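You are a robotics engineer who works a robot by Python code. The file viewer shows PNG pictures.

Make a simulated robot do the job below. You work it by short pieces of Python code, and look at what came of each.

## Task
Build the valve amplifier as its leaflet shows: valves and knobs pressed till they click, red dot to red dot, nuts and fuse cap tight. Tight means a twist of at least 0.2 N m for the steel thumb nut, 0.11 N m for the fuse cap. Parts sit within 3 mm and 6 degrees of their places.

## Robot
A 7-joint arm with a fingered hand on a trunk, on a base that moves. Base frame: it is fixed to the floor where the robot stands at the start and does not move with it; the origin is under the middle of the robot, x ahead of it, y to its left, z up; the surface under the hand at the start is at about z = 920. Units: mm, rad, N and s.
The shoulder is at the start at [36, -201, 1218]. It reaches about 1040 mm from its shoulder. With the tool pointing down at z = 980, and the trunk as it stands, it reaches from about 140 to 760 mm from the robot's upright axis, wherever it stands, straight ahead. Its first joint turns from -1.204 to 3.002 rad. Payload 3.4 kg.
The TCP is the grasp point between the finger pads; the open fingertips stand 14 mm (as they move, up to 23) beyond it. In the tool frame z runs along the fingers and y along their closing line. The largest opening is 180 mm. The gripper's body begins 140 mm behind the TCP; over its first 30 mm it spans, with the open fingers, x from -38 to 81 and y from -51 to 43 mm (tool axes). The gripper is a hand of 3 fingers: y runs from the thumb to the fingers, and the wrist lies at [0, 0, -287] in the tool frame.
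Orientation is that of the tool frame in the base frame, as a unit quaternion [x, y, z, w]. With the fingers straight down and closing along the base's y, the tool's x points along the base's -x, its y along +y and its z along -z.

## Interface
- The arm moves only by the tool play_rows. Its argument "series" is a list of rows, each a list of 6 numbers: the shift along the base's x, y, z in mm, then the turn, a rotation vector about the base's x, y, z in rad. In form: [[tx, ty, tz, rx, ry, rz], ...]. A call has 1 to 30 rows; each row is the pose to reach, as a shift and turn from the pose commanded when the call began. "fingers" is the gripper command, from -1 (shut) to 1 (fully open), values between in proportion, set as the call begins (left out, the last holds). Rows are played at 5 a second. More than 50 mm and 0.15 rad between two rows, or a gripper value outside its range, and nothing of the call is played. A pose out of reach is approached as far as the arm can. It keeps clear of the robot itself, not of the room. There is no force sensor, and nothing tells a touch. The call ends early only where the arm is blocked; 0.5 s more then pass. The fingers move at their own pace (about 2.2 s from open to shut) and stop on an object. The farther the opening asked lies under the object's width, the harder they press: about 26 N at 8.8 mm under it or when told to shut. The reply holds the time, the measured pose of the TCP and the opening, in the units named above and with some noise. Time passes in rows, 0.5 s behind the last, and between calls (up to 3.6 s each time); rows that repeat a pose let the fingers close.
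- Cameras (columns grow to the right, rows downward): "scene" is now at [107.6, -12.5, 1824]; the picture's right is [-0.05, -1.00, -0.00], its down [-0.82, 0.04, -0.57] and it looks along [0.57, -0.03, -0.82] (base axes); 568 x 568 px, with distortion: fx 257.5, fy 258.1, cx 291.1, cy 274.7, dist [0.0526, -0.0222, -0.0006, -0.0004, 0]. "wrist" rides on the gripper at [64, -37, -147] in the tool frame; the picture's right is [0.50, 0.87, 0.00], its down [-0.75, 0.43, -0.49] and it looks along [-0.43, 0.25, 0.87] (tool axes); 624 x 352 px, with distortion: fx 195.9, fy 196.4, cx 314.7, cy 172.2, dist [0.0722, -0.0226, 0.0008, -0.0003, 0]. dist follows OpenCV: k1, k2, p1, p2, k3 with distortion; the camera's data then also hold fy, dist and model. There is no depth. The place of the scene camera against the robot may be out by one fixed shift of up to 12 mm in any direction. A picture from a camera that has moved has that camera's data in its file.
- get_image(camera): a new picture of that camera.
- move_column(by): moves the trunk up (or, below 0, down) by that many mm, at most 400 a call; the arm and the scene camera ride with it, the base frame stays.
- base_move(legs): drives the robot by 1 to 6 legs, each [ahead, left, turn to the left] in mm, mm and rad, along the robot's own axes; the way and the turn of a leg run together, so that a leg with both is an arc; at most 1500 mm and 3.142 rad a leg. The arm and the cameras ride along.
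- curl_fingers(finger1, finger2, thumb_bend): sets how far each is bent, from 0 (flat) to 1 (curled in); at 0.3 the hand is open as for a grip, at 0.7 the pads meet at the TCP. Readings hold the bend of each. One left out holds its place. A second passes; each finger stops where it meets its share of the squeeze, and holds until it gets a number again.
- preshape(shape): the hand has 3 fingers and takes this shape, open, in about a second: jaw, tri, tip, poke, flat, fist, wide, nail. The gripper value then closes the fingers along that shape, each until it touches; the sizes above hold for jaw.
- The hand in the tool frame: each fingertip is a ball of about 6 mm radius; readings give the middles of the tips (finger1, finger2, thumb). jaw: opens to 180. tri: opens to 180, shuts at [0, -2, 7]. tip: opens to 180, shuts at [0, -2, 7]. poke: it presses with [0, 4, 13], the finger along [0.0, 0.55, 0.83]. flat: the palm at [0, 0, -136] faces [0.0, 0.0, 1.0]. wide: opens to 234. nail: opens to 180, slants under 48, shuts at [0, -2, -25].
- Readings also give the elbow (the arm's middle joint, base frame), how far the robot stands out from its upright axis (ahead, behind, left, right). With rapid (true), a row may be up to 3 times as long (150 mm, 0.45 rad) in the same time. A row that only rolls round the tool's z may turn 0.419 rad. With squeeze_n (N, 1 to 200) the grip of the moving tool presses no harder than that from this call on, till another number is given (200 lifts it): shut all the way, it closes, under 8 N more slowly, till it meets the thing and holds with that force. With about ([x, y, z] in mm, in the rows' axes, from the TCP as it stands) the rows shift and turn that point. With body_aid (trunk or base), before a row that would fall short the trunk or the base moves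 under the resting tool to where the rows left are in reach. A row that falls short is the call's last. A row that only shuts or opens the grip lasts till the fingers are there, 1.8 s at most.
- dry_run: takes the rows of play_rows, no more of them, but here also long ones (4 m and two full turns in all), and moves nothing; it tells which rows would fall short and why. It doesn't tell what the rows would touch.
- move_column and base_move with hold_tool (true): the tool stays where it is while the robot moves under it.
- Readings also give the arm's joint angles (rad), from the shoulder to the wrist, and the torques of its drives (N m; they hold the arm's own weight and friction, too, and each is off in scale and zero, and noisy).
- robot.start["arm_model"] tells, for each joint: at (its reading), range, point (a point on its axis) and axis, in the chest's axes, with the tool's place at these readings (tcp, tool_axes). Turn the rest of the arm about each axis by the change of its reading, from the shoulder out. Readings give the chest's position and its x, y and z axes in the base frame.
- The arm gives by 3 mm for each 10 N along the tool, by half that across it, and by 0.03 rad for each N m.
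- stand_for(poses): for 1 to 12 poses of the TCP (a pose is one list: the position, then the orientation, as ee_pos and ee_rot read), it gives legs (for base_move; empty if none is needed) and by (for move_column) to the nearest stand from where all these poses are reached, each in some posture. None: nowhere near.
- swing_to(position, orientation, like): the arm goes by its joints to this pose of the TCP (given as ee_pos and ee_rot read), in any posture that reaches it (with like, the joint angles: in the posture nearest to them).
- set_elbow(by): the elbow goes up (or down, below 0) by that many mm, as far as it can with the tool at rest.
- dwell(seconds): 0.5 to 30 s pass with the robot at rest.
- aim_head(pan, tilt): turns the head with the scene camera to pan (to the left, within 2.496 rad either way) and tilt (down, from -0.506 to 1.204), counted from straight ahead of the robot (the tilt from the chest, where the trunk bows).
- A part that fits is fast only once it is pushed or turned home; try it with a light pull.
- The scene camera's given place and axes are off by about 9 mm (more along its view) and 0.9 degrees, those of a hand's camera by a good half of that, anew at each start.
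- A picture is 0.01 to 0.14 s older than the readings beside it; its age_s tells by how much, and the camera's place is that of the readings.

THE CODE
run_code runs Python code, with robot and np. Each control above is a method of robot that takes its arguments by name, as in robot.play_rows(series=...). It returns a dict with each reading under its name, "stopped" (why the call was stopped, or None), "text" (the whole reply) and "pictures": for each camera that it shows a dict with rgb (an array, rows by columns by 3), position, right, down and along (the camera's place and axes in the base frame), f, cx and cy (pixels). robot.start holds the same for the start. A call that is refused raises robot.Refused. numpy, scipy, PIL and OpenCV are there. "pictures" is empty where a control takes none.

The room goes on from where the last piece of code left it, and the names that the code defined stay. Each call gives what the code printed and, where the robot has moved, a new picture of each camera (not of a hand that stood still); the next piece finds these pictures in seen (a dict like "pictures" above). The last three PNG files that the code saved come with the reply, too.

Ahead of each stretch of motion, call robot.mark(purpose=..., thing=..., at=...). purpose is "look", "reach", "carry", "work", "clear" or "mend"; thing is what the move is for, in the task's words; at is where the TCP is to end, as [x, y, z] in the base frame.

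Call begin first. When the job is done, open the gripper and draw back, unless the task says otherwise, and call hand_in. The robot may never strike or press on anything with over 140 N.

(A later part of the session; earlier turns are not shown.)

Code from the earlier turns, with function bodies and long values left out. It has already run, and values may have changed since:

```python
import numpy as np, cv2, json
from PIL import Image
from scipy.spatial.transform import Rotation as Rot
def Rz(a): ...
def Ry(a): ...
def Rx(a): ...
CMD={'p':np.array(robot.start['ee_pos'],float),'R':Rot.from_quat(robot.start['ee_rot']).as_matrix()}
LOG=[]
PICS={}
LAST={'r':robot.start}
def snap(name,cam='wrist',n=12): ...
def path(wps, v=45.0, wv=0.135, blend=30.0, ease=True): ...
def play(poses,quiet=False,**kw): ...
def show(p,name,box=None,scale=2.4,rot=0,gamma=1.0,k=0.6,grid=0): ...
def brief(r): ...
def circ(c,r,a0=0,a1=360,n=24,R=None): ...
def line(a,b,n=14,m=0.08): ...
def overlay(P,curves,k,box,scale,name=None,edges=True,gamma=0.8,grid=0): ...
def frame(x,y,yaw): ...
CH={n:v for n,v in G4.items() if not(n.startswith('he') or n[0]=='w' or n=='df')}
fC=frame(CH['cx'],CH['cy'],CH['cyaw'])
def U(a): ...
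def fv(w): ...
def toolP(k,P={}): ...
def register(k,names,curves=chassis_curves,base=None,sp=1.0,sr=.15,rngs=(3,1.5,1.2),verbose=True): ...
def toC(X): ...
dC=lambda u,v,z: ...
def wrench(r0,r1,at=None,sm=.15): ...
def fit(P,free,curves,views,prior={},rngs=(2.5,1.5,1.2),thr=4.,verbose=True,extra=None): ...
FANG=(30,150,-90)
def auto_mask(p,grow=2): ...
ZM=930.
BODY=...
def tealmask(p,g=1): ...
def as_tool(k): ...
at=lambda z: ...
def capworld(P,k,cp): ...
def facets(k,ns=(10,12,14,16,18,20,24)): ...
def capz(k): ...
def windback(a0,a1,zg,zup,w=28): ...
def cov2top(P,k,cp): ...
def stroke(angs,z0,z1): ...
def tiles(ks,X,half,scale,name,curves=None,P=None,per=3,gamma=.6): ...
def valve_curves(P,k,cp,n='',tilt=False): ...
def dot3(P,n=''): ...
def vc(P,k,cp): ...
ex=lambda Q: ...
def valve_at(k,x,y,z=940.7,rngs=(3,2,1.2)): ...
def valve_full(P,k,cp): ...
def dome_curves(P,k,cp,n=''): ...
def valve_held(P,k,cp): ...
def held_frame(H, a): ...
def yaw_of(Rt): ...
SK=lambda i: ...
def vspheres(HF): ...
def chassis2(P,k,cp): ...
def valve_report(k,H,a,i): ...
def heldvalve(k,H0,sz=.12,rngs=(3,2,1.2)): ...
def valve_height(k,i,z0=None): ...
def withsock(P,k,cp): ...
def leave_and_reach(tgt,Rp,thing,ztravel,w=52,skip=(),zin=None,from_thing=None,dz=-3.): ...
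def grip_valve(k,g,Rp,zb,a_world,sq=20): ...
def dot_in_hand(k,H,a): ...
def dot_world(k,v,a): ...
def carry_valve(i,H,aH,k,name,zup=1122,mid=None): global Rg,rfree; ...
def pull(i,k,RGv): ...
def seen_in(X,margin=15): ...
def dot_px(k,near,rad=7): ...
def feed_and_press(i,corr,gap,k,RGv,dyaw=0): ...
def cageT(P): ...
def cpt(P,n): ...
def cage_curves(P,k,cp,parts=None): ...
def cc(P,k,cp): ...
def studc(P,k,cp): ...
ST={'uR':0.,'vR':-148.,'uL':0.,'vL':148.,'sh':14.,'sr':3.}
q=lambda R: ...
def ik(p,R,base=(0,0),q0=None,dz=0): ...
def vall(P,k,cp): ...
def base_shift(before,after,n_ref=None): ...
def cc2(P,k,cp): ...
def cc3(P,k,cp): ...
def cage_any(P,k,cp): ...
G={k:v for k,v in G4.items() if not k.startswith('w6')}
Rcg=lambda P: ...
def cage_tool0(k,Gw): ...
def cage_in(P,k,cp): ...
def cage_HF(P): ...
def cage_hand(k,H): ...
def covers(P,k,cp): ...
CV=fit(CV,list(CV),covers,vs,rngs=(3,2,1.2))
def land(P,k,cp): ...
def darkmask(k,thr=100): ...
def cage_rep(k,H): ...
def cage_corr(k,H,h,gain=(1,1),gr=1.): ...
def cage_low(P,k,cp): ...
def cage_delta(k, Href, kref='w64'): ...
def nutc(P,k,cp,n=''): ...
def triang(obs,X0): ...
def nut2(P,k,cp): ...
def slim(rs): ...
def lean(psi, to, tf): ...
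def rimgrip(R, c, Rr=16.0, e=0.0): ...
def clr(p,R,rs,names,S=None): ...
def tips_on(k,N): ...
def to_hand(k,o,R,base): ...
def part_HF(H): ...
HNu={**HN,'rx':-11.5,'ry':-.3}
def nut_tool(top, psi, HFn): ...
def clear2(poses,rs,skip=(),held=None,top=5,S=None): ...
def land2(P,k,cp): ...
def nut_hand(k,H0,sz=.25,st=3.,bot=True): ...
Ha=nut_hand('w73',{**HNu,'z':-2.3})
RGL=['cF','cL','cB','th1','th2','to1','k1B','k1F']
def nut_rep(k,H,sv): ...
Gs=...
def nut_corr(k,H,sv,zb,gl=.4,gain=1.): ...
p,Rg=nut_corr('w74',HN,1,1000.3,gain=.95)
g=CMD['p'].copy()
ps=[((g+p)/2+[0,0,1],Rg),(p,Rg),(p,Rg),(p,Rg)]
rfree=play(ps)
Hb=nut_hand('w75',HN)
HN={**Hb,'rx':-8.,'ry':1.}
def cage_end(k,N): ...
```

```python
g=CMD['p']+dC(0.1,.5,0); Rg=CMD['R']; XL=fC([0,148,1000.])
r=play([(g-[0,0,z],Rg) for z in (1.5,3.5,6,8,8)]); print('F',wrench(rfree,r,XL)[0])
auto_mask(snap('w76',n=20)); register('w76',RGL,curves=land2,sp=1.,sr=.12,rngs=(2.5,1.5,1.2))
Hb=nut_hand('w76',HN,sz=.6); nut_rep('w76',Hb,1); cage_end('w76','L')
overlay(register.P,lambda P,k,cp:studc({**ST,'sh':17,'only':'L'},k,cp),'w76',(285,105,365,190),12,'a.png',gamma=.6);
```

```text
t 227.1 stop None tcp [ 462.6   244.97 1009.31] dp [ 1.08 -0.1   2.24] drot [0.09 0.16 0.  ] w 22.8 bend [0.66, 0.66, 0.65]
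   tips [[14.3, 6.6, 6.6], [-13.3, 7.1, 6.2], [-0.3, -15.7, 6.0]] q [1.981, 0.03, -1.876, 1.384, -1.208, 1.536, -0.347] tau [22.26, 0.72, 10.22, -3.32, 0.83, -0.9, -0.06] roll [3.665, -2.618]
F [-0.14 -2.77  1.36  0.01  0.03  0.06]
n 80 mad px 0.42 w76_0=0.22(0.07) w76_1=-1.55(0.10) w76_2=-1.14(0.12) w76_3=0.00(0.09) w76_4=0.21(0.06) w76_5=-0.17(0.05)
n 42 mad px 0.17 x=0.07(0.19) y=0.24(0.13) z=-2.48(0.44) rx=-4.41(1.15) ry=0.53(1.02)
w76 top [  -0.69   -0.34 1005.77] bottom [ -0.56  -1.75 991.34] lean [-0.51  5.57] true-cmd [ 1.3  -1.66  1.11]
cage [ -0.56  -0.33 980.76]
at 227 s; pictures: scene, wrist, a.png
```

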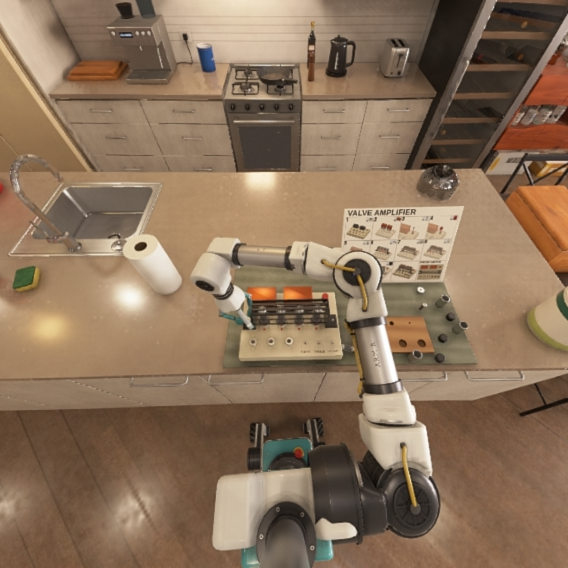

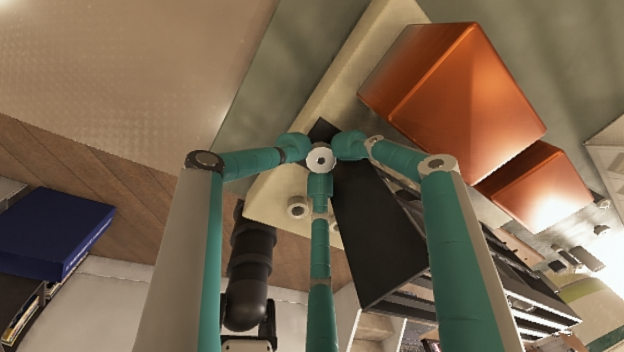

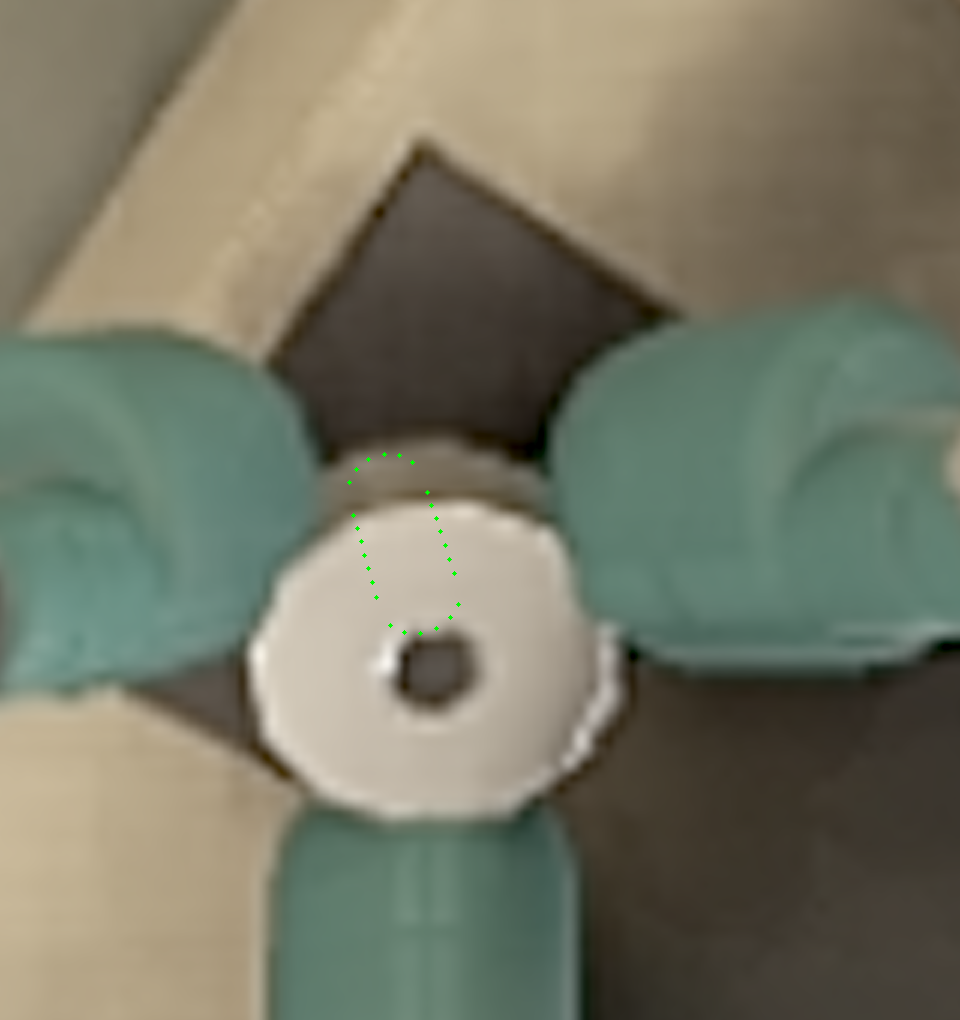

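```python
g=CMD['p']+dC(0.3,.3,0); Rg=CMD['R']
r=play([(g-[0,0,z],Rg) for z in (2,4.5,4.5)]); print('F',wrench(rfree,r,XL)[0])
auto_mask(snap('w77',n=20)); register('w77',RGL,curves=land2,sp=1.,sr=.12,rngs=(2.5,1.5,1.2))
Hb=nut_hand('w77',Hb,sz=.6); nut_rep('w77',Hb,1); cage_end('w77','L');
```

```text
t 227.9 stop None tcp [ 462.5   242.68 1003.69] dp [ 0.66 -2.68  1.12] drot [0.1  0.33 0.1 ] w 22.8 bend [0.66, 0.66, 0.65]
   tips [[13.8, 8.2, 5.7], [-13.5, 8.6, 7.1], [-0.2, -15.6, 5.7]] q [1.974, 0.028, -1.88, 1.386, -1.213, 1.531, -0.346] tau [22.83, 1.37, 11.1, -2.95, 0.94, -1.32, -0.01] roll [3.665, -2.618]
F [-0.25 -4.23  0.63 -0.03  0.07  0.11]
n 83 mad px 0.53 w77_0=0.53(0.08) w77_1=0.07(0.10) w77_2=-0.78(0.12) w77_3=-0.09(0.09) w77_4=0.06(0.07) w77_5=-0.19(0.05)
n 42 mad px 0.25 x=0.05(0.20) y=0.90(0.13) z=-2.77(0.46) rx=-8.23(0.98) ry=0.65(1.02)
w77 top [  -0.38   -1.7  1000.35] bottom [ -0.31  -2.17 985.85] lean [-0.28  1.85] true-cmd [ 1.18 -2.61  0.35]
cage [ -0.64  -0.43 980.73]
at 228 s; pictures: scene, wrist
```

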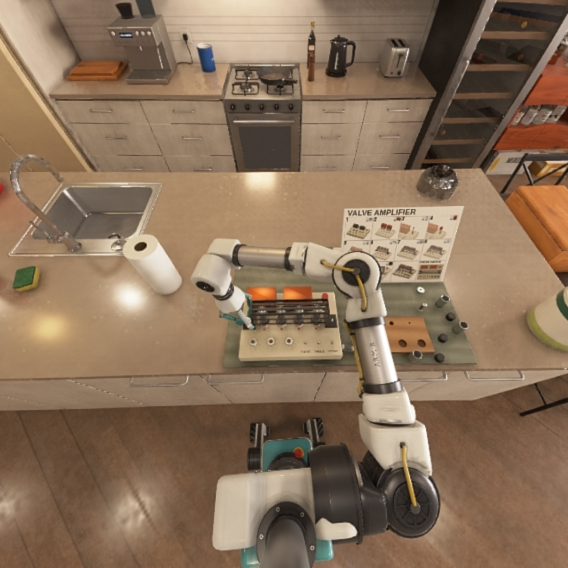

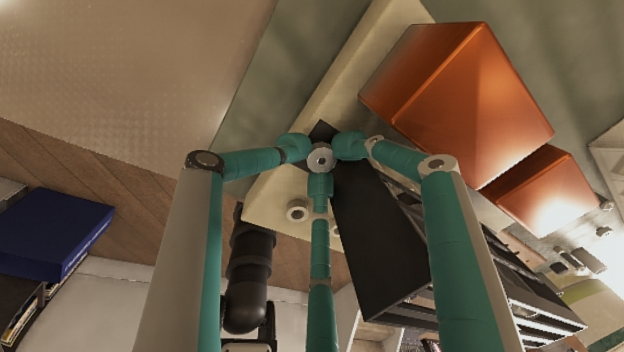

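```python
g=CMD['p']+dC(0,-1.6,0); Rg=CMD['R']
r=play([(g-[0,0,z],Rg) for z in (1.5,3,3)]); print('F',wrench(rfree,r,XL)[0])
auto_mask(snap('w78',n=20)); register('w78',RGL,curves=land2,sp=1.,sr=.12,rngs=(2.5,1.5,1.2)); print({n:(len(v),round(float(np.mean(v)),2)) for (kk,n),v in fit.R.items()})
Hb=nut_hand('w78',Hb,sz=.6); nut_rep('w78',Hb,1); cage_end('w78','L')
Image.fromarray(np.hstack([show(PICS[k],None,(295,110,350,185),8,gamma=.6) for k in('w76','w77','w78')])).save('a.png')
```

```text
t 228.8 stop None tcp [ 461.73  244.38 1002.62] dp [-0.04  0.62  3.05] drot [ 0.29  0.09 -0.04] w 22.9 bend [0.66, 0.66, 0.65]
   tips [[13.8, 8.2, 5.7], [-13.5, 8.6, 7.1], [-0.2, -15.6, 5.7]] q [1.974, 0.03, -1.88, 1.389, -1.215, 1.527, -0.342] tau [20.36, 0.05, 9.16, -1.97, 1.16, -1.12, -0.06] roll [3.665, -2.618]
F [ 1.56 -3.25  5.63 -0.01  0.04  0.06]
n 82 mad px 0.42 w78_0=0.98(0.06) w78_1=-1.46(0.10) w78_2=-0.26(0.11) w78_3=-0.01(0.09) w78_4=0.11(0.05) w78_5=-0.12(0.05)
{'th1': (16, -0.01), 'th2': (7, -0.05), 'cF': (8, 0.06), 'cL': (22, 0.51), 'cB': (3, 0.14), 'to1': (10, 0.05), 'k1B': (12, -0.03), 'k1F': (4, 0.25)}
n 42 mad px 0.20 x=0.09(0.19) y=1.36(0.13) z=-2.81(0.45) rx=-7.89(1.04) ry=0.29(0.96)
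w78 top [ -0.71  -2.   999.82] bottom [ -0.68  -2.49 985.33] lean [-0.13  1.95] true-cmd [ 0.94 -0.84  2.79]
cage [ -0.69  -0.3  980.93]
at 229 s; pictures: scene, wrist, a.png
```

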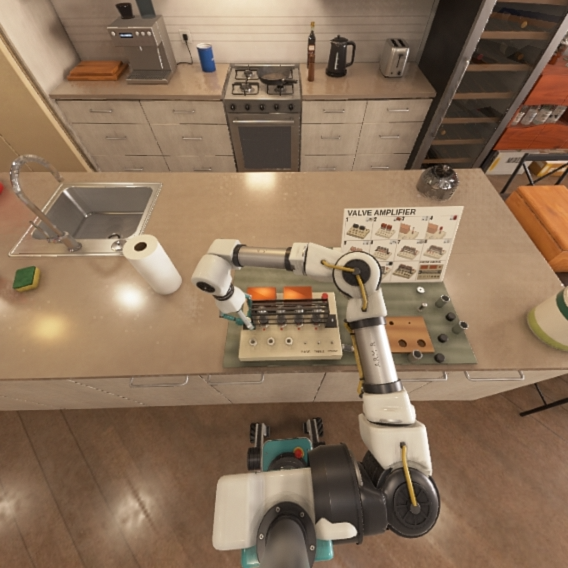

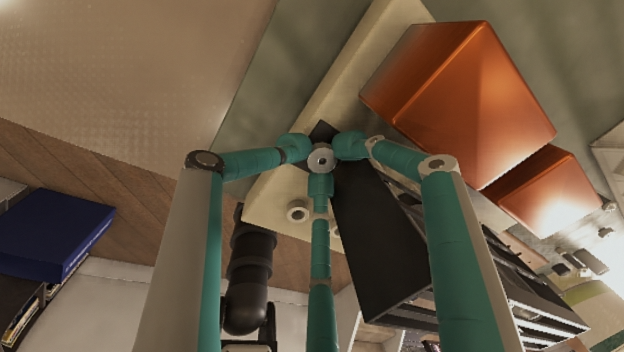

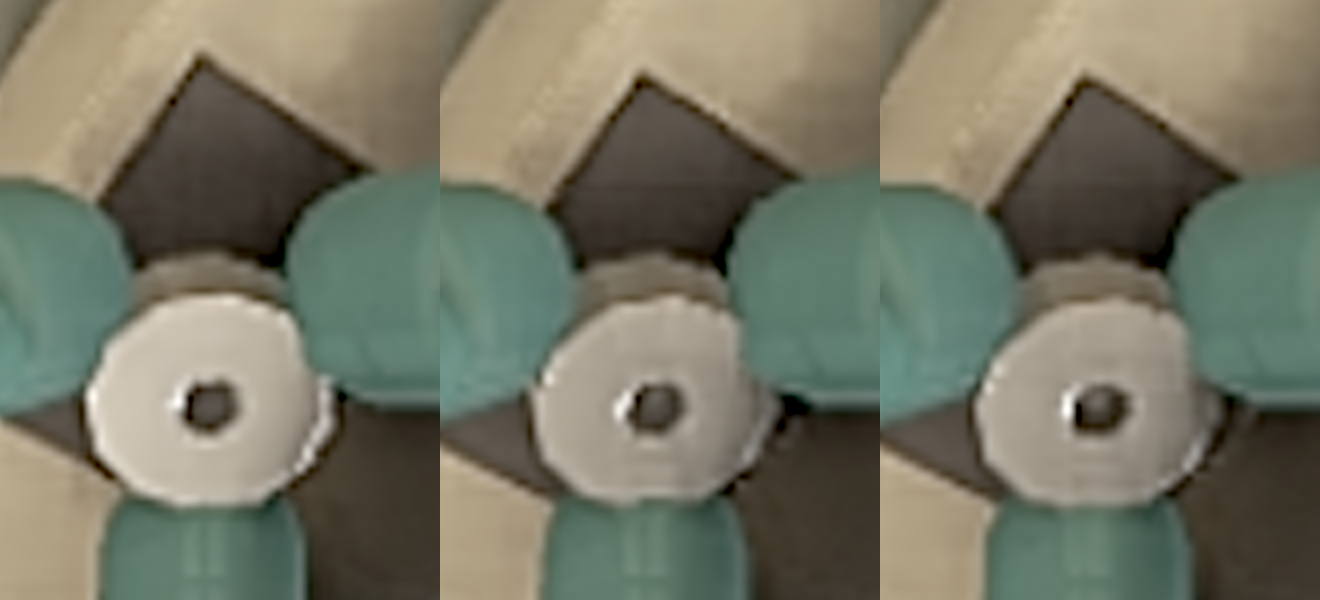

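```python
t,b,ax=nut_rep('w78',Hb,1); Pt,Rt=toolP('w78'); AXL=t.copy()
g=CMD['p']+dC(0,-.8,0); Rg=CMD['R']; cc_=g+(t-Pt)
def about(c,p,R,a): return c+Rz(a)@(p-c),Rz(a)@R
ps=[about(cc_,g,Rg,a) for a in (-4,-9,-12,-12)]
clear2(ps,16.,top=3)
robot.mark(purpose='work',thing='thumb nut',at=ps[-1][0].tolist())
r=play(ps); print('F',wrench(rfree,r,XL)[0])
g=CMD['p'].copy(); R1=CMD['R']; Rk=lean(177.2,18,0); out=fC([0,148+62,1052])
p1,Rm=about(cc_,g+[0,0,2],R1,5)
ps=[(g+[0,0,2],R1),(g+[0,0,2],R1),(p1+dC(0,1.5,6),Rm),(p1+dC(0,8,17),Rm),(p1+dC(0,32,36),lean(177.2,14,0)),(out,Rk)]
clear2(ps,22.,top=4)
robot.mark(purpose='clear',thing='thumb nut',at=out.tolist())
r=play(ps,fingers=fv(32))
auto_mask(snap('w79',n=16))
```

```text
w78 top [ -0.71  -2.   999.82] bottom [ -0.68  -2.49 985.33] lean [-0.13  1.95] true-cmd [ 0.94 -0.84  2.79]
clear [('cage', (0.3, 2)), ('cagefeet', (0.4, 3)), ('chassis', (3.9, 3))]
t 229.9 stop None tcp [ 463.07  243.66 1002.27] dp [0.97 0.74 2.7 ] drot [ 0.52  0.06 -0.07] w 22.9 bend [0.66, 0.66, 0.65]
   tips [[13.8, 8.2, 5.7], [-12.4, 7.8, 6.0], [-0.2, -15.6, 5.7]] q [1.97, 0.03, -1.892, 1.363, -1.18, 1.529, -0.162] tau [20.63, 1.31, 8.47, -2.56, 1.15, -0.81, -0.03] roll [3.491, -2.793]
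F [ 1.38 -2.09  5.02 -0.06 -0.05  0.11]
clear [('cage', (-0.2, 0)), ('cagefeet', (1.7, 0)), ('chassis', (3.3, 0)), ('cover1', (6.0, 2))]
t 232.3 stop None tcp [ 466.93  309.24 1053.34] dp [0.4  4.26 1.34] drot [-0.01  0.33 -0.05] w 32.5 bend [0.63, 0.63, 0.63]
   tips [[18.4, 11.0, 7.0], [-18.7, 11.3, 7.0], [-0.3, -21.3, 7.3]] q [2.012, -0.246, -1.88, 1.011, -1.134, 1.752, -0.36] tau [23.03, 5.15, 8.13, -3.44, 0.69, -0.02, -0.06] roll [3.491, -2.618]
at 232 s; pictures: scene, wrist
```

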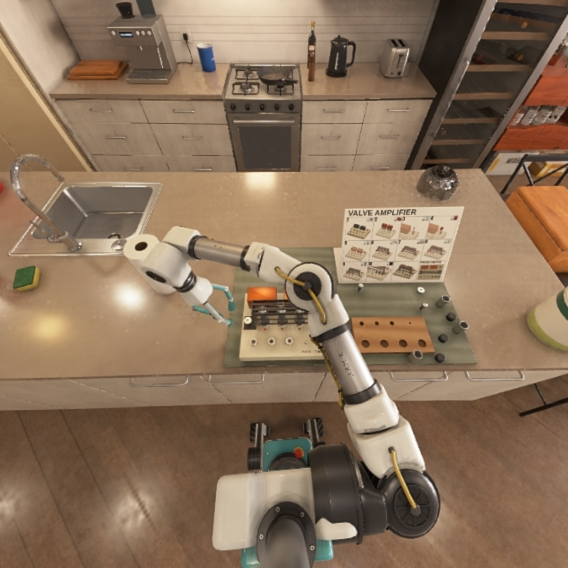

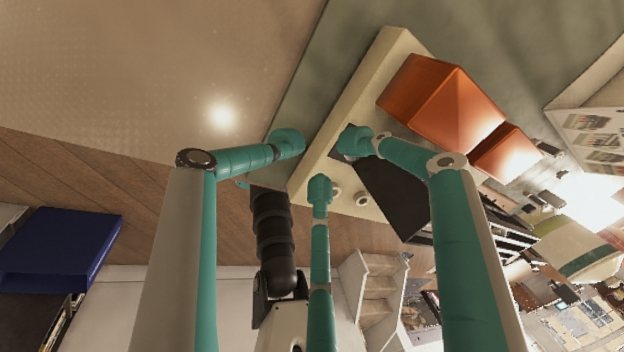

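```python
robot.mark(purpose='reach',thing='thumb nut',at=fC([0,156,1010]).tolist())
r=robot.preshape(shape='poke'); LAST['r']=r; LOG.append({k:v for k,v in r.items() if k!='pictures'}); print(r['text']); brief(r)
snap('w80',n=20); show(PICS['w80'],'a.png',scale=2.2,gamma=.7); snap('s80','scene',n=12); show(PICS['s80'],'b.png',(150,240,290,370),8,gamma=.7);
```

```text
t: 233.9
ee_pos: [465.5, 307.2, 1051.4]
ee_rot: [0.987, -0.025, -0.007, 0.157]
width: 0.0
shape: poke
bend: [0.74, 0.74, 0.7]
fingertips: [[12.5, 7.2, -40.3], [-11.8, 5.8, -40.9], [0.0, 7.4, 6.8]]
joint angles: [2.012, -0.246, -1.88, 1.011, -1.134, 1.752, -0.36]
joint torques: [22.56, 4.79, 7.93, -3.75, 0.72, 0.05, -0.07]
elbow: [359.4, 54.0, 1359.8]
trunk travel left (down, up): [-333.0, 210.0]
robot x, y, heading: [-15.1, 134.7, 0.001]
stands out: [594.0, 264.0, 320.0, 273.0]
chest position: [5.1, 132.6, 1225.5]
chest axes: [[0.9988, 0.0014, -0.0499], [-0.0014, 1.0, 0.0005], [0.0499, -0.0004, 0.9988]]
head pan, tilt: [-0.052, 0.963]
t 233.9 stop None tcp [ 466.91  309.25 1053.44] dp [0.38 4.28 1.44] drot [-0.01  0.33 -0.06] w 0.0 bend [0.74, 0.74, 0.7]
   tips [[12.5, 7.2, -40.3], [-11.8, 5.8, -40.9], [0.0, 7.4, 6.8]] q [2.012, -0.246, -1.88, 1.011, -1.134, 1.752, -0.36] tau [22.56, 4.79, 7.93, -3.75, 0.72, 0.05, -0.07] roll None
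at 234 s; pictures: scene, wrist, a.png, b.png
```

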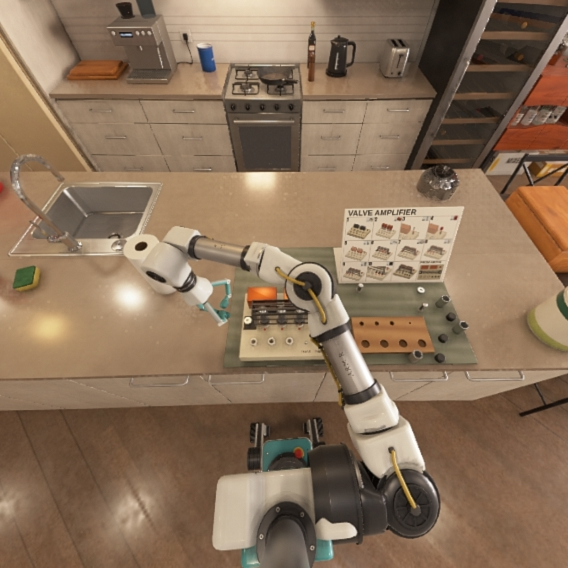

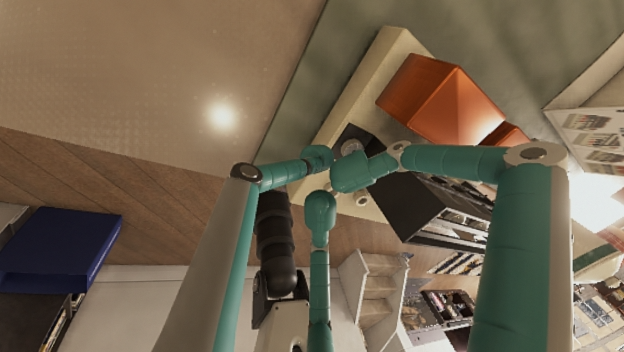

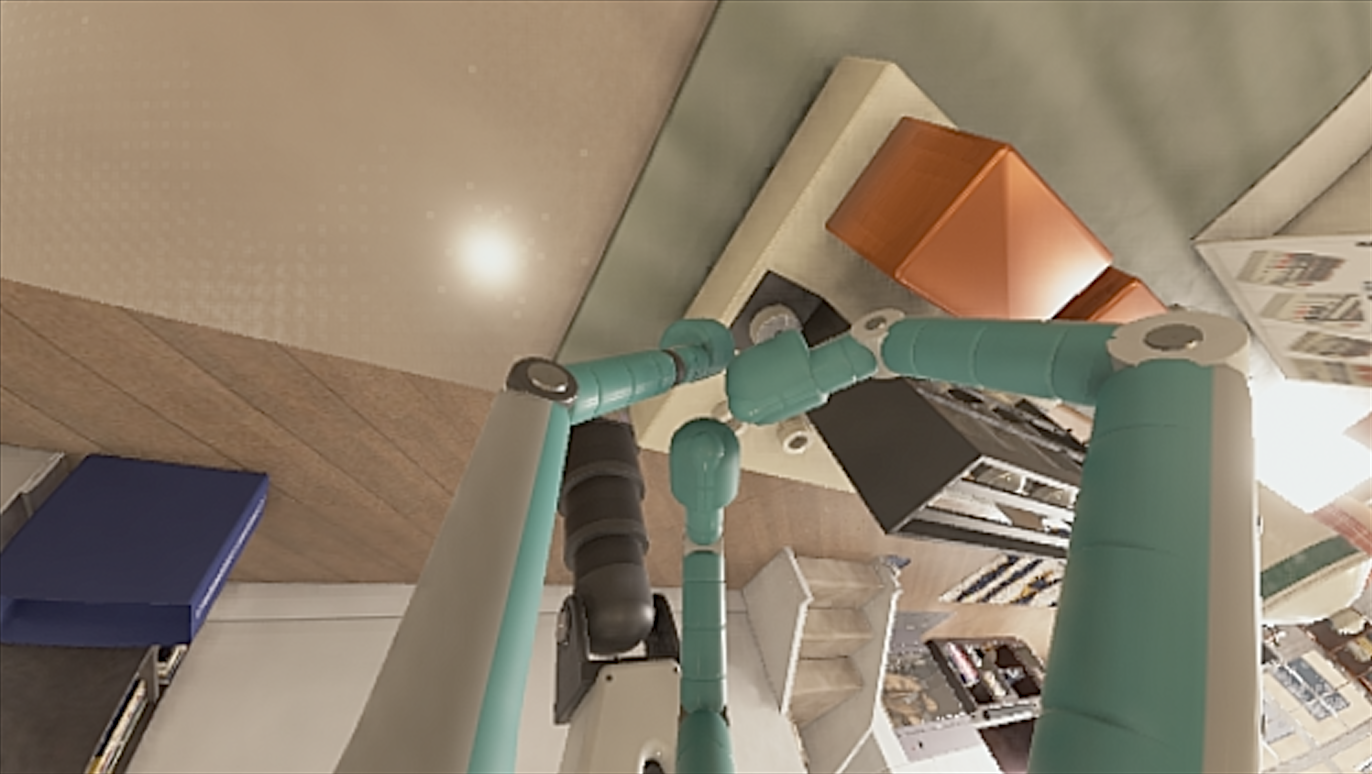

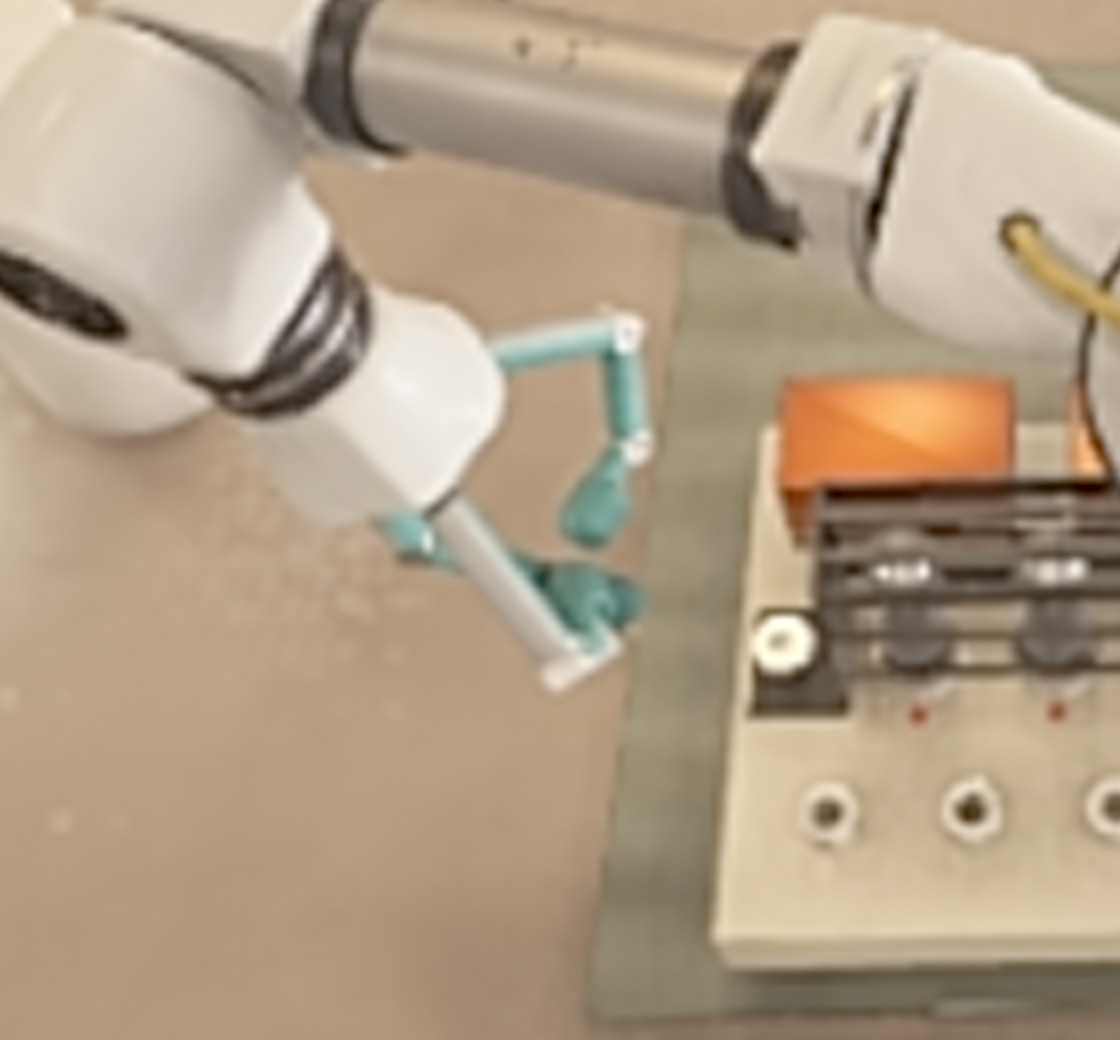

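```python
def poke_spheres():
    out=[]
    for a,(Pp,D,T) in zip(FANG,[((83,-86),(52,-40),(14,-40.5))]*2+[((48,-67.5),(24,-16),(-7.4,6.8))]):
        e=U(a); Pn=lambda q:e*q[0]+[0,0,q[1]]; B,Pp,D,T=Pn((29,-146)),Pn(Pp),Pn(D),Pn(T)
        for t in np.linspace(0,1,14): out.append((*(B+(Pp-B)*t),9.)); out.append((*(Pp+(D-Pp)*t),8.5-t)); out.append((*(T+(D-T)*t),6+1.5*t))
    return np.r_[np.array(out),BODY]
SP=poke_spheres(); TIP=np.array([0,7.4,6.8]); Rk=lean(177.2,18,0)
AXL=fC([-.6,146.3,999.8]); ERR=np.array([1.,0.,1.2])
pk=lambda A,a,rc,h,R:A+U(a)*rc+[0,0,6+h]-R@TIP-ERR
h0=pk(AXL,87,9,4,Rk)
ps=path([(h0+[0,4,10],Rk),(h0,Rk)],v=30,blend=10)+[(h0,Rk)]*2
assert clear2(ps+[(pk(AXL,87-a,10.5,-6,Rk),Rk) for a in range(0,360,20)],0,S=SP,skip=('studL',))>3
rfree=play(ps); snap('w81',n=20); PICS['w81']['mask']=tealmask(PICS['w81'],2)
register('w81',RGL,curves=land2,sp=1.,sr=.12,rngs=(2.5,1.5,1.2)); cage_end('w81','L')
NT={'Rn':12.86,'Rh':2.93,'hn':10.}
def nut_world(k,A,sxy=1.,sz=1.5):
    q=fit({**NT,'x':A[0],'y':A[1],'z':A[2]},['x','y','z'],lambda P,k,cp:{n:v for n,v in nutc(P,k,cp).items()},[k],{'x':(A[0],sxy),'y':(A[1],sxy),'z':(A[2],sz)},rngs=(3,2,1.2)); print('nut top',toC([q['x'],q['y'],q['z']])); return q
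q=nut_world('w81',AXL); Pt,Rt=toolP('w81'); print('tip-nut',Pt+Rt@PICS['w81']['read']['fingertips'][2]-[q['x'],q['y'],q['z']],'true-cmd',Pt-CMD['p'])
overlay(q,nutc,'w81',(285,110,365,195),12,'a.png',gamma=.6);
```

```text
clear [('cover1', (2.4, 10)), ('cage', (8.0, 14)), ('cagefeet', (9.1, 22)), ('chassis', (12.6, 22)), ('ssock1', (45.6, 18))]
Traceback (most recent call last):
  File "code168", line 13, in <module>
    assert clear2(ps+[(pk(AXL,87-a,10.5,-6,Rk),Rk) for a in range(0,360,20)],0,S=SP,skip=('studL',))>3
           ^^^^^^^^^^^^^^^^^^^^^^^^^^^^^^^^^^^^^^^^^^^^^^^^^^^^^^^^^^^^^^^^^^^^^^^^^^^^^^^^^^^^^^^^^^^
AssertionError
at 234 s; pictures: none, as the robot has not moved
```

```python
Rk=lean(177.2,18,-9)
h0=pk(AXL,87,9,4,Rk)
ps=path([(h0+[0,4,10],Rk),(h0,Rk)],v=30,blend=10)+[(h0,Rk)]*2
assert clear2(ps+[(pk(AXL,87-a,10.5,-6,Rk),Rk) for a in range(0,360,20)],0,S=SP,skip=('studL',))>5
rfree=play(ps); snap('w81',n=20); PICS['w81']['mask']=tealmask(PICS['w81'],2)
register('w81',RGL,curves=land2,sp=1.,sr=.12,rngs=(2.5,1.5,1.2)); cage_end('w81','L')
NT={'Rn':12.86,'Rh':2.93,'hn':10.}
def nut_world(k,A,sxy=1.,sz=1.5):
    q=fit({**NT,'x':A[0],'y':A[1],'z':A[2]},['x','y','z'],lambda P,k,cp:{n:v for n,v in nutc(P,k,cp).items()},[k],{'x':(A[0],sxy),'y':(A[1],sxy),'z':(A[2],sz)},rngs=(3,2,1.2)); print('nut top',toC([q['x'],q['y'],q['z']])); return q
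q=nut_world('w81',AXL); Pt,Rt=toolP('w81'); print('tip-nut',Pt+Rt@PICS['w81']['read']['fingertips'][2]-[q['x'],q['y'],q['z']],'true-cmd',Pt-CMD['p'])
overlay(q,nutc,'w81',(285,110,365,195),12,'a.png',gamma=.6);
```

```text
clear [('cage', (6.6, 15)), ('cagefeet', (9.1, 22)), ('cover1', (11.1, 10)), ('chassis', (12.6, 22)), ('ssock1', (41.9, 17))]
t 235.0 stop None tcp [ 461.97  260.41 1015.14] dp [0.13 0.87 2.43] drot [ 0.15  0.03 -0.28] w 0.0 bend [0.74, 0.74, 0.7]
   tips [[13.9, 8.0, -46.3], [-13.0, 8.0, -46.0], [0.5, 0.2, 5.9]] q [2.063, -0.122, -1.934, 1.349, -1.243, 1.581, -0.175] tau [19.47, 4.9, 6.79, -2.7, 0.67, 0.38, -0.11] roll [3.491, -2.793]
n 66 mad px 0.30 w81_0=-0.18(0.18) w81_1=-1.68(0.14) w81_2=-0.44(0.18) w81_3=0.12(0.08) w81_4=-0.06(0.09) w81_5=-0.05(0.06)
cage [ -0.92  -0.66 981.35]
n 31 mad px 0.25 x=462.79(0.20) y=240.04(0.50) z=999.97(0.72)
nut top [ -0.53 144.95 999.97]
tip-nut [ 0.29 16.65  9.32] true-cmd [-0.05 -0.81  1.99]
at 235 s; pictures: scene, wrist, a.png
```

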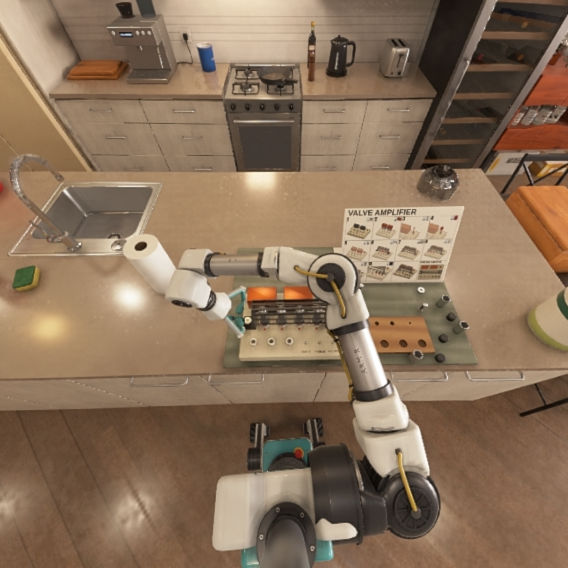

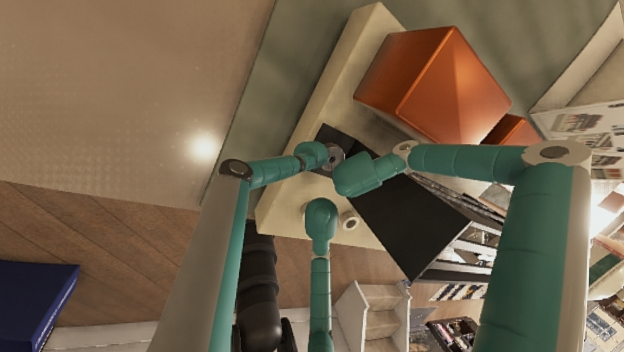

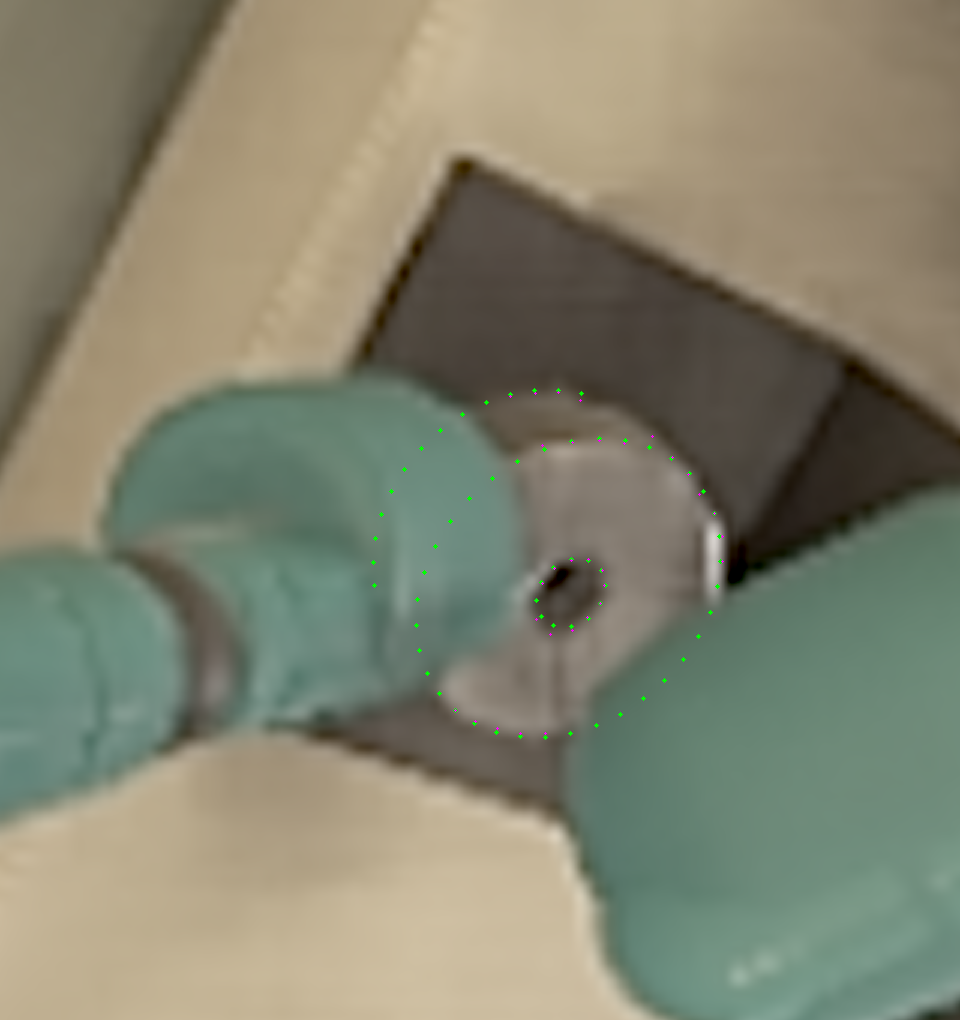

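```python
snap('s81','scene',n=40)
P_=register('s80',['cF','cL','cR','cB','th','d'],curves=chassis2,sp=6.,sr=.3,rngs=(2.5,1.5,1.2))
def nutw(k,z): 
    q=fit({**NT,'x':AXL[0],'y':AXL[1],'z':z},['x','y'],lambda P,k,cp:{'top':nutc(P,k,cp)['top']},[k],rngs=(1.5,1.2,1.)); print(toC([q['x'],q['y'],z])); return q
q=nutw('s80',1000.)
overlay(q,lambda P,k,cp:{'top':nutc(P,k,cp)['top'],**{n:v for n,v in chassis2(CH,k,cp).items() if n[:2] in('cF','cL','th','d1','d2')},**{n:v for n,v in cage_curves(Gs,k,cp).items() if n in('foL','fsLf','fsLb')}},'s80',(235,305,285,350),24,'a.png',gamma=.7)
for z in (998,1000,1002,1004):
    q=fit({**NT,'x':AXL[0],'y':AXL[1]+(z-1000)*.7-1.3,'z':z},['x','y','Rn'],lambda P,k,cp:nutc(P,k,cp),['w81'],rngs=(2,1.5,1.2),verbose=False); print(z,toC([q['x'],q['y'],z]),q['Rn'])
```

```text
n 132 mad px 0.31 s80_0=2.22(2.75) s80_1=-1.40(3.07) s80_2=-2.94(1.85) s80_3=0.07(0.20) s80_4=0.09(0.18) s80_5=-0.03(0.12)
n 36 mad px 0.13 x=463.73(0.27) y=242.28(0.27)
[   0.3   147.24 1000.  ]
998 [ -1.01 143.57 998.  ] 12.933497023790265
1000 [  -0.49  144.94 1000.  ] 12.760994443766497
1002 [   0.03  146.31 1002.  ] 12.588658919579231
1004 [   0.54  147.68 1004.  ] 12.416487471466661
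at 235 s; pictures: a.png
```

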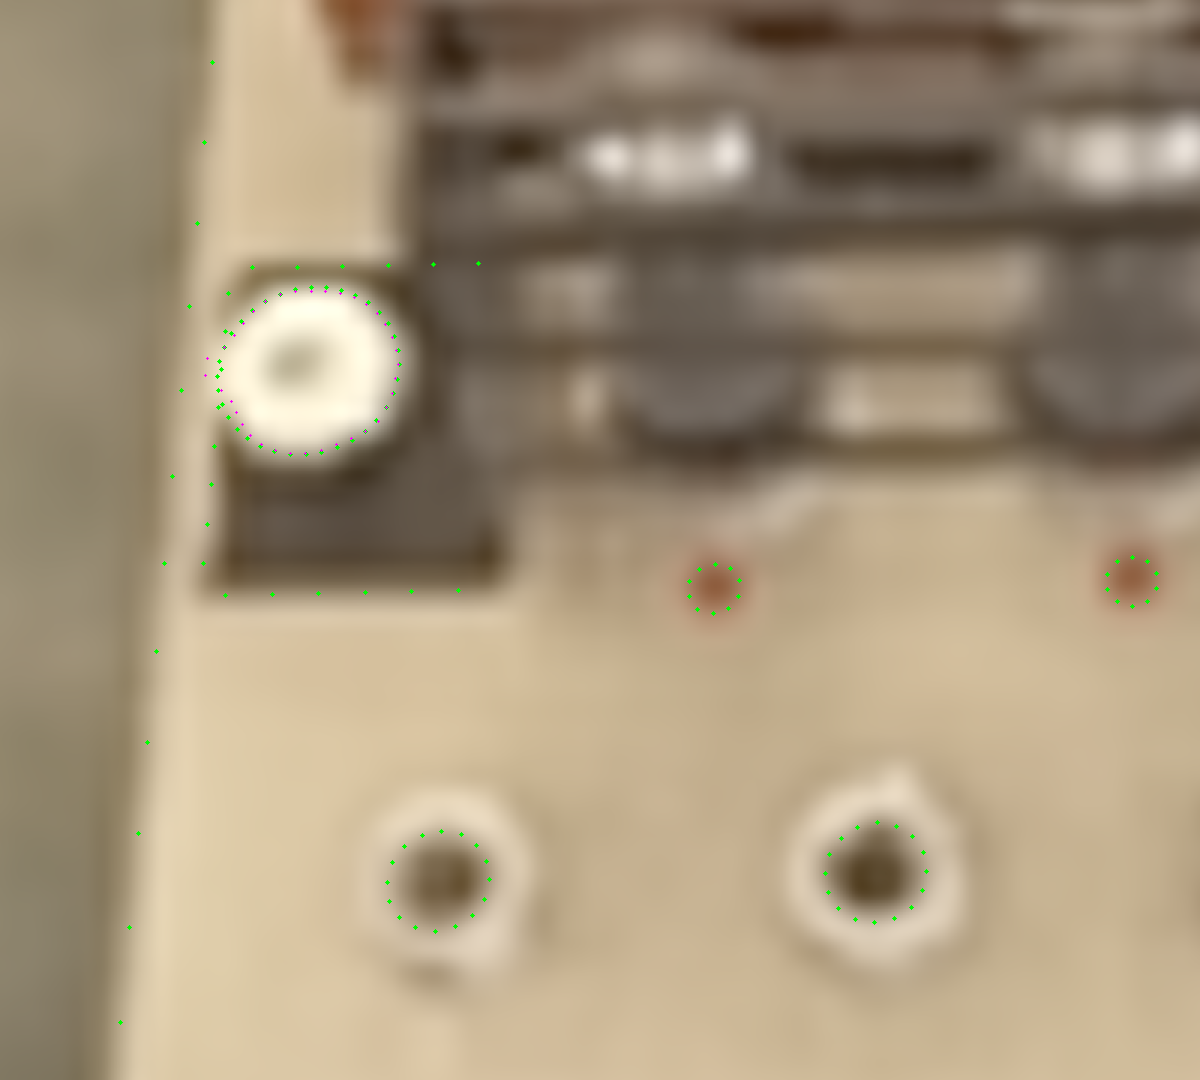

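```python
g=CMD['p'].copy(); CTR=g+np.array([0.1,-15.7,-2.0])   # commanded TCP with the ball touching the nut's top at its centre
ring=lambda a,rc,dz:(CTR+U(a)*rc+[0,0,-dz],Rk)
robot.mark(purpose='work',thing='thumb nut',at=ring(87,9.5,6)[0].tolist())
r=play([ring(87,10,-2),ring(87,9.5,2),ring(87,9.5,6),ring(87,9.5,6)]); print('F',wrench(rfree,r,AXL)[0])
snap('w82',n=20); PICS['w82']['mask']=tealmask(PICS['w82'],2); register('w82',RGL,curves=land2,sp=1.,sr=.12,rngs=(2.5,1.5,1.2))
def tipw(k): Pt,Rt=toolP(k); return Pt+Rt@PICS[k]['read']['fingertips'][2]
print('tip',toC(tipw('w82'))); q=nut_world('w82',fC([-.2,146,1001.3]),sz=.3)
overlay(q,nutc,'w82',(285,110,365,195),12,'a.png',gamma=.6);
```

```text
t 236.4 stop None tcp [ 462.1   261.27 1012.38] dp [-0.34  7.95  7.67] drot [ 0.34 -0.07 -0.15] w 0.0 bend [0.74, 0.74, 0.7]
   tips [[13.9, 8.0, -46.3], [-13.0, 8.0, -46.0], [-0.3, 1.9, 6.4]] q [2.059, -0.113, -1.934, 1.356, -1.248, 1.573, -0.175] tau [13.89, 4.95, -0.86, 0.13, -0.06, 2.13, -0.08] roll [3.491, -2.793]
F [ 0.24 10.96 13.89  0.06  0.03 -0.03]
n 71 mad px 0.25 w82_0=0.05(0.16) w82_1=-1.59(0.13) w82_2=0.07(0.17) w82_3=0.11(0.07) w82_4=-0.06(0.09) w82_5=-0.10(0.05)
tip [  -1.51  160.8  1006.96]
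n 27 mad px 0.41 x=463.05(0.12) y=240.85(0.24) z=1001.17(0.28)
nut top [  -0.31  145.78 1001.17]
at 236 s; pictures: scene, wrist, a.png
```

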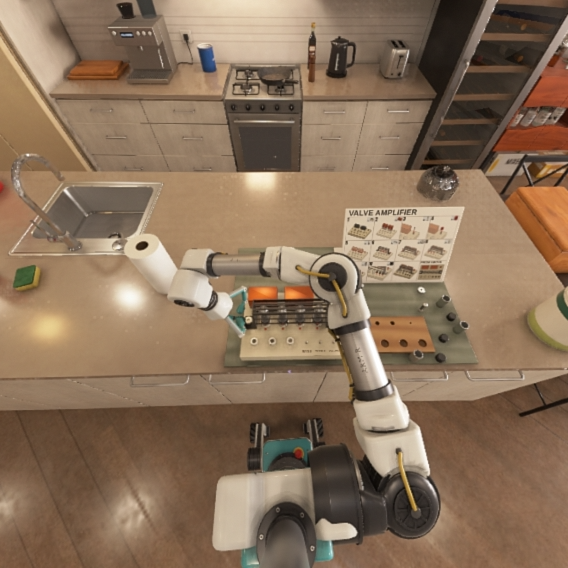

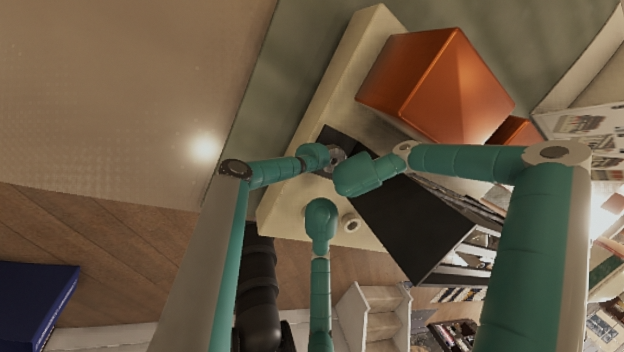

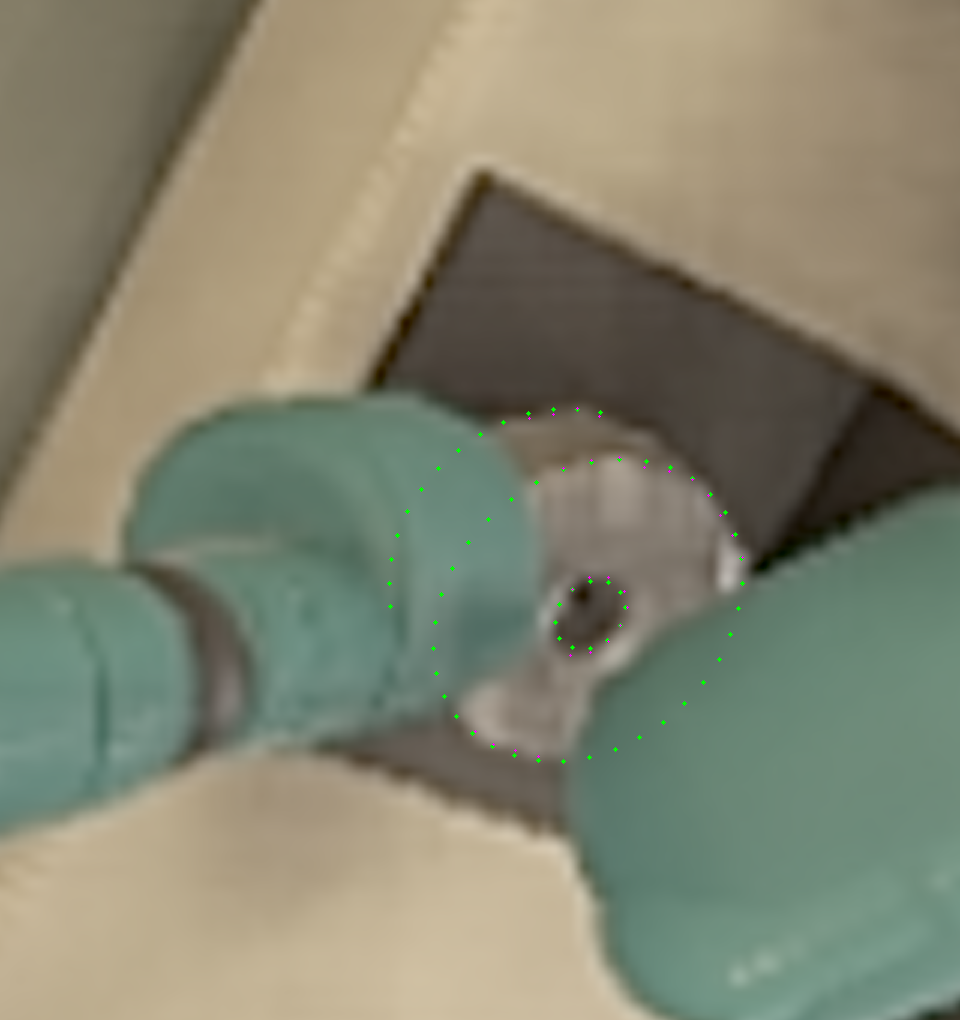

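```python
TIP=np.array([.2,.5,6.2]); AXL=fC([.2,147.2,1003.])
CTR=AXL+[0,0,6]-Rk@TIP-np.array([-.05,-.8,1.8]); print(CTR,CMD['p'])
robot.mark(purpose='mend',thing='thumb nut',at=ring(87,9,3)[0].tolist())
ps=[ring(87,12,-3),ring(87,9,-4.5),ring(87,8.5,-4.5),ring(87,8.5,-2),ring(87,8.5,2),ring(87,8.5,4),ring(87,8.5,4)]
r=play(ps); print('F',wrench(rfree,r,AXL)[0])
snap('w83',n=20); PICS['w83']['mask']=tealmask(PICS['w83'],2); register('w83',RGL,curves=land2,sp=1.,sr=.12,rngs=(2.5,1.5,1.2))
print('tip',toC(tipw('w83'))); q=nut_world('w83',AXL,sz=.3)
overlay(q,nutc,'w83',(285,110,365,195),12,'a.png',gamma=.6);
```

```text
[ 462.66  245.48 1012.84] [ 462.44  253.32 1004.71]
t 238.1 stop None tcp [ 462.96  258.52 1013.96] dp [-0.15  4.56  5.12] drot [ 0.31  0.09 -0.2 ] w 0.0 bend [0.74, 0.74, 0.7]
   tips [[13.9, 8.0, -46.3], [-13.0, 8.0, -46.0], [0.2, -0.2, 7.0]] q [2.061, -0.112, -1.93, 1.354, -1.248, 1.578, -0.176] tau [17.14, 4.74, 2.89, -1.82, -0.07, 1.45, -0.02] roll [3.491, -2.793]
F [-0.78  5.92  6.06  0.05  0.07  0.06]
n 67 mad px 0.24 w83_0=-0.17(0.17) w83_1=-0.84(0.13) w83_2=0.59(0.17) w83_3=0.05(0.08) w83_4=-0.15(0.09) w83_5=-0.13(0.06)
tip [  -0.14  160.66 1007.94]
n 27 mad px 0.40 x=463.62(0.12) y=241.99(0.24) z=1002.79(0.28)
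nut top [   0.2   146.94 1002.79]
at 238 s; pictures: scene, wrist, a.png
```

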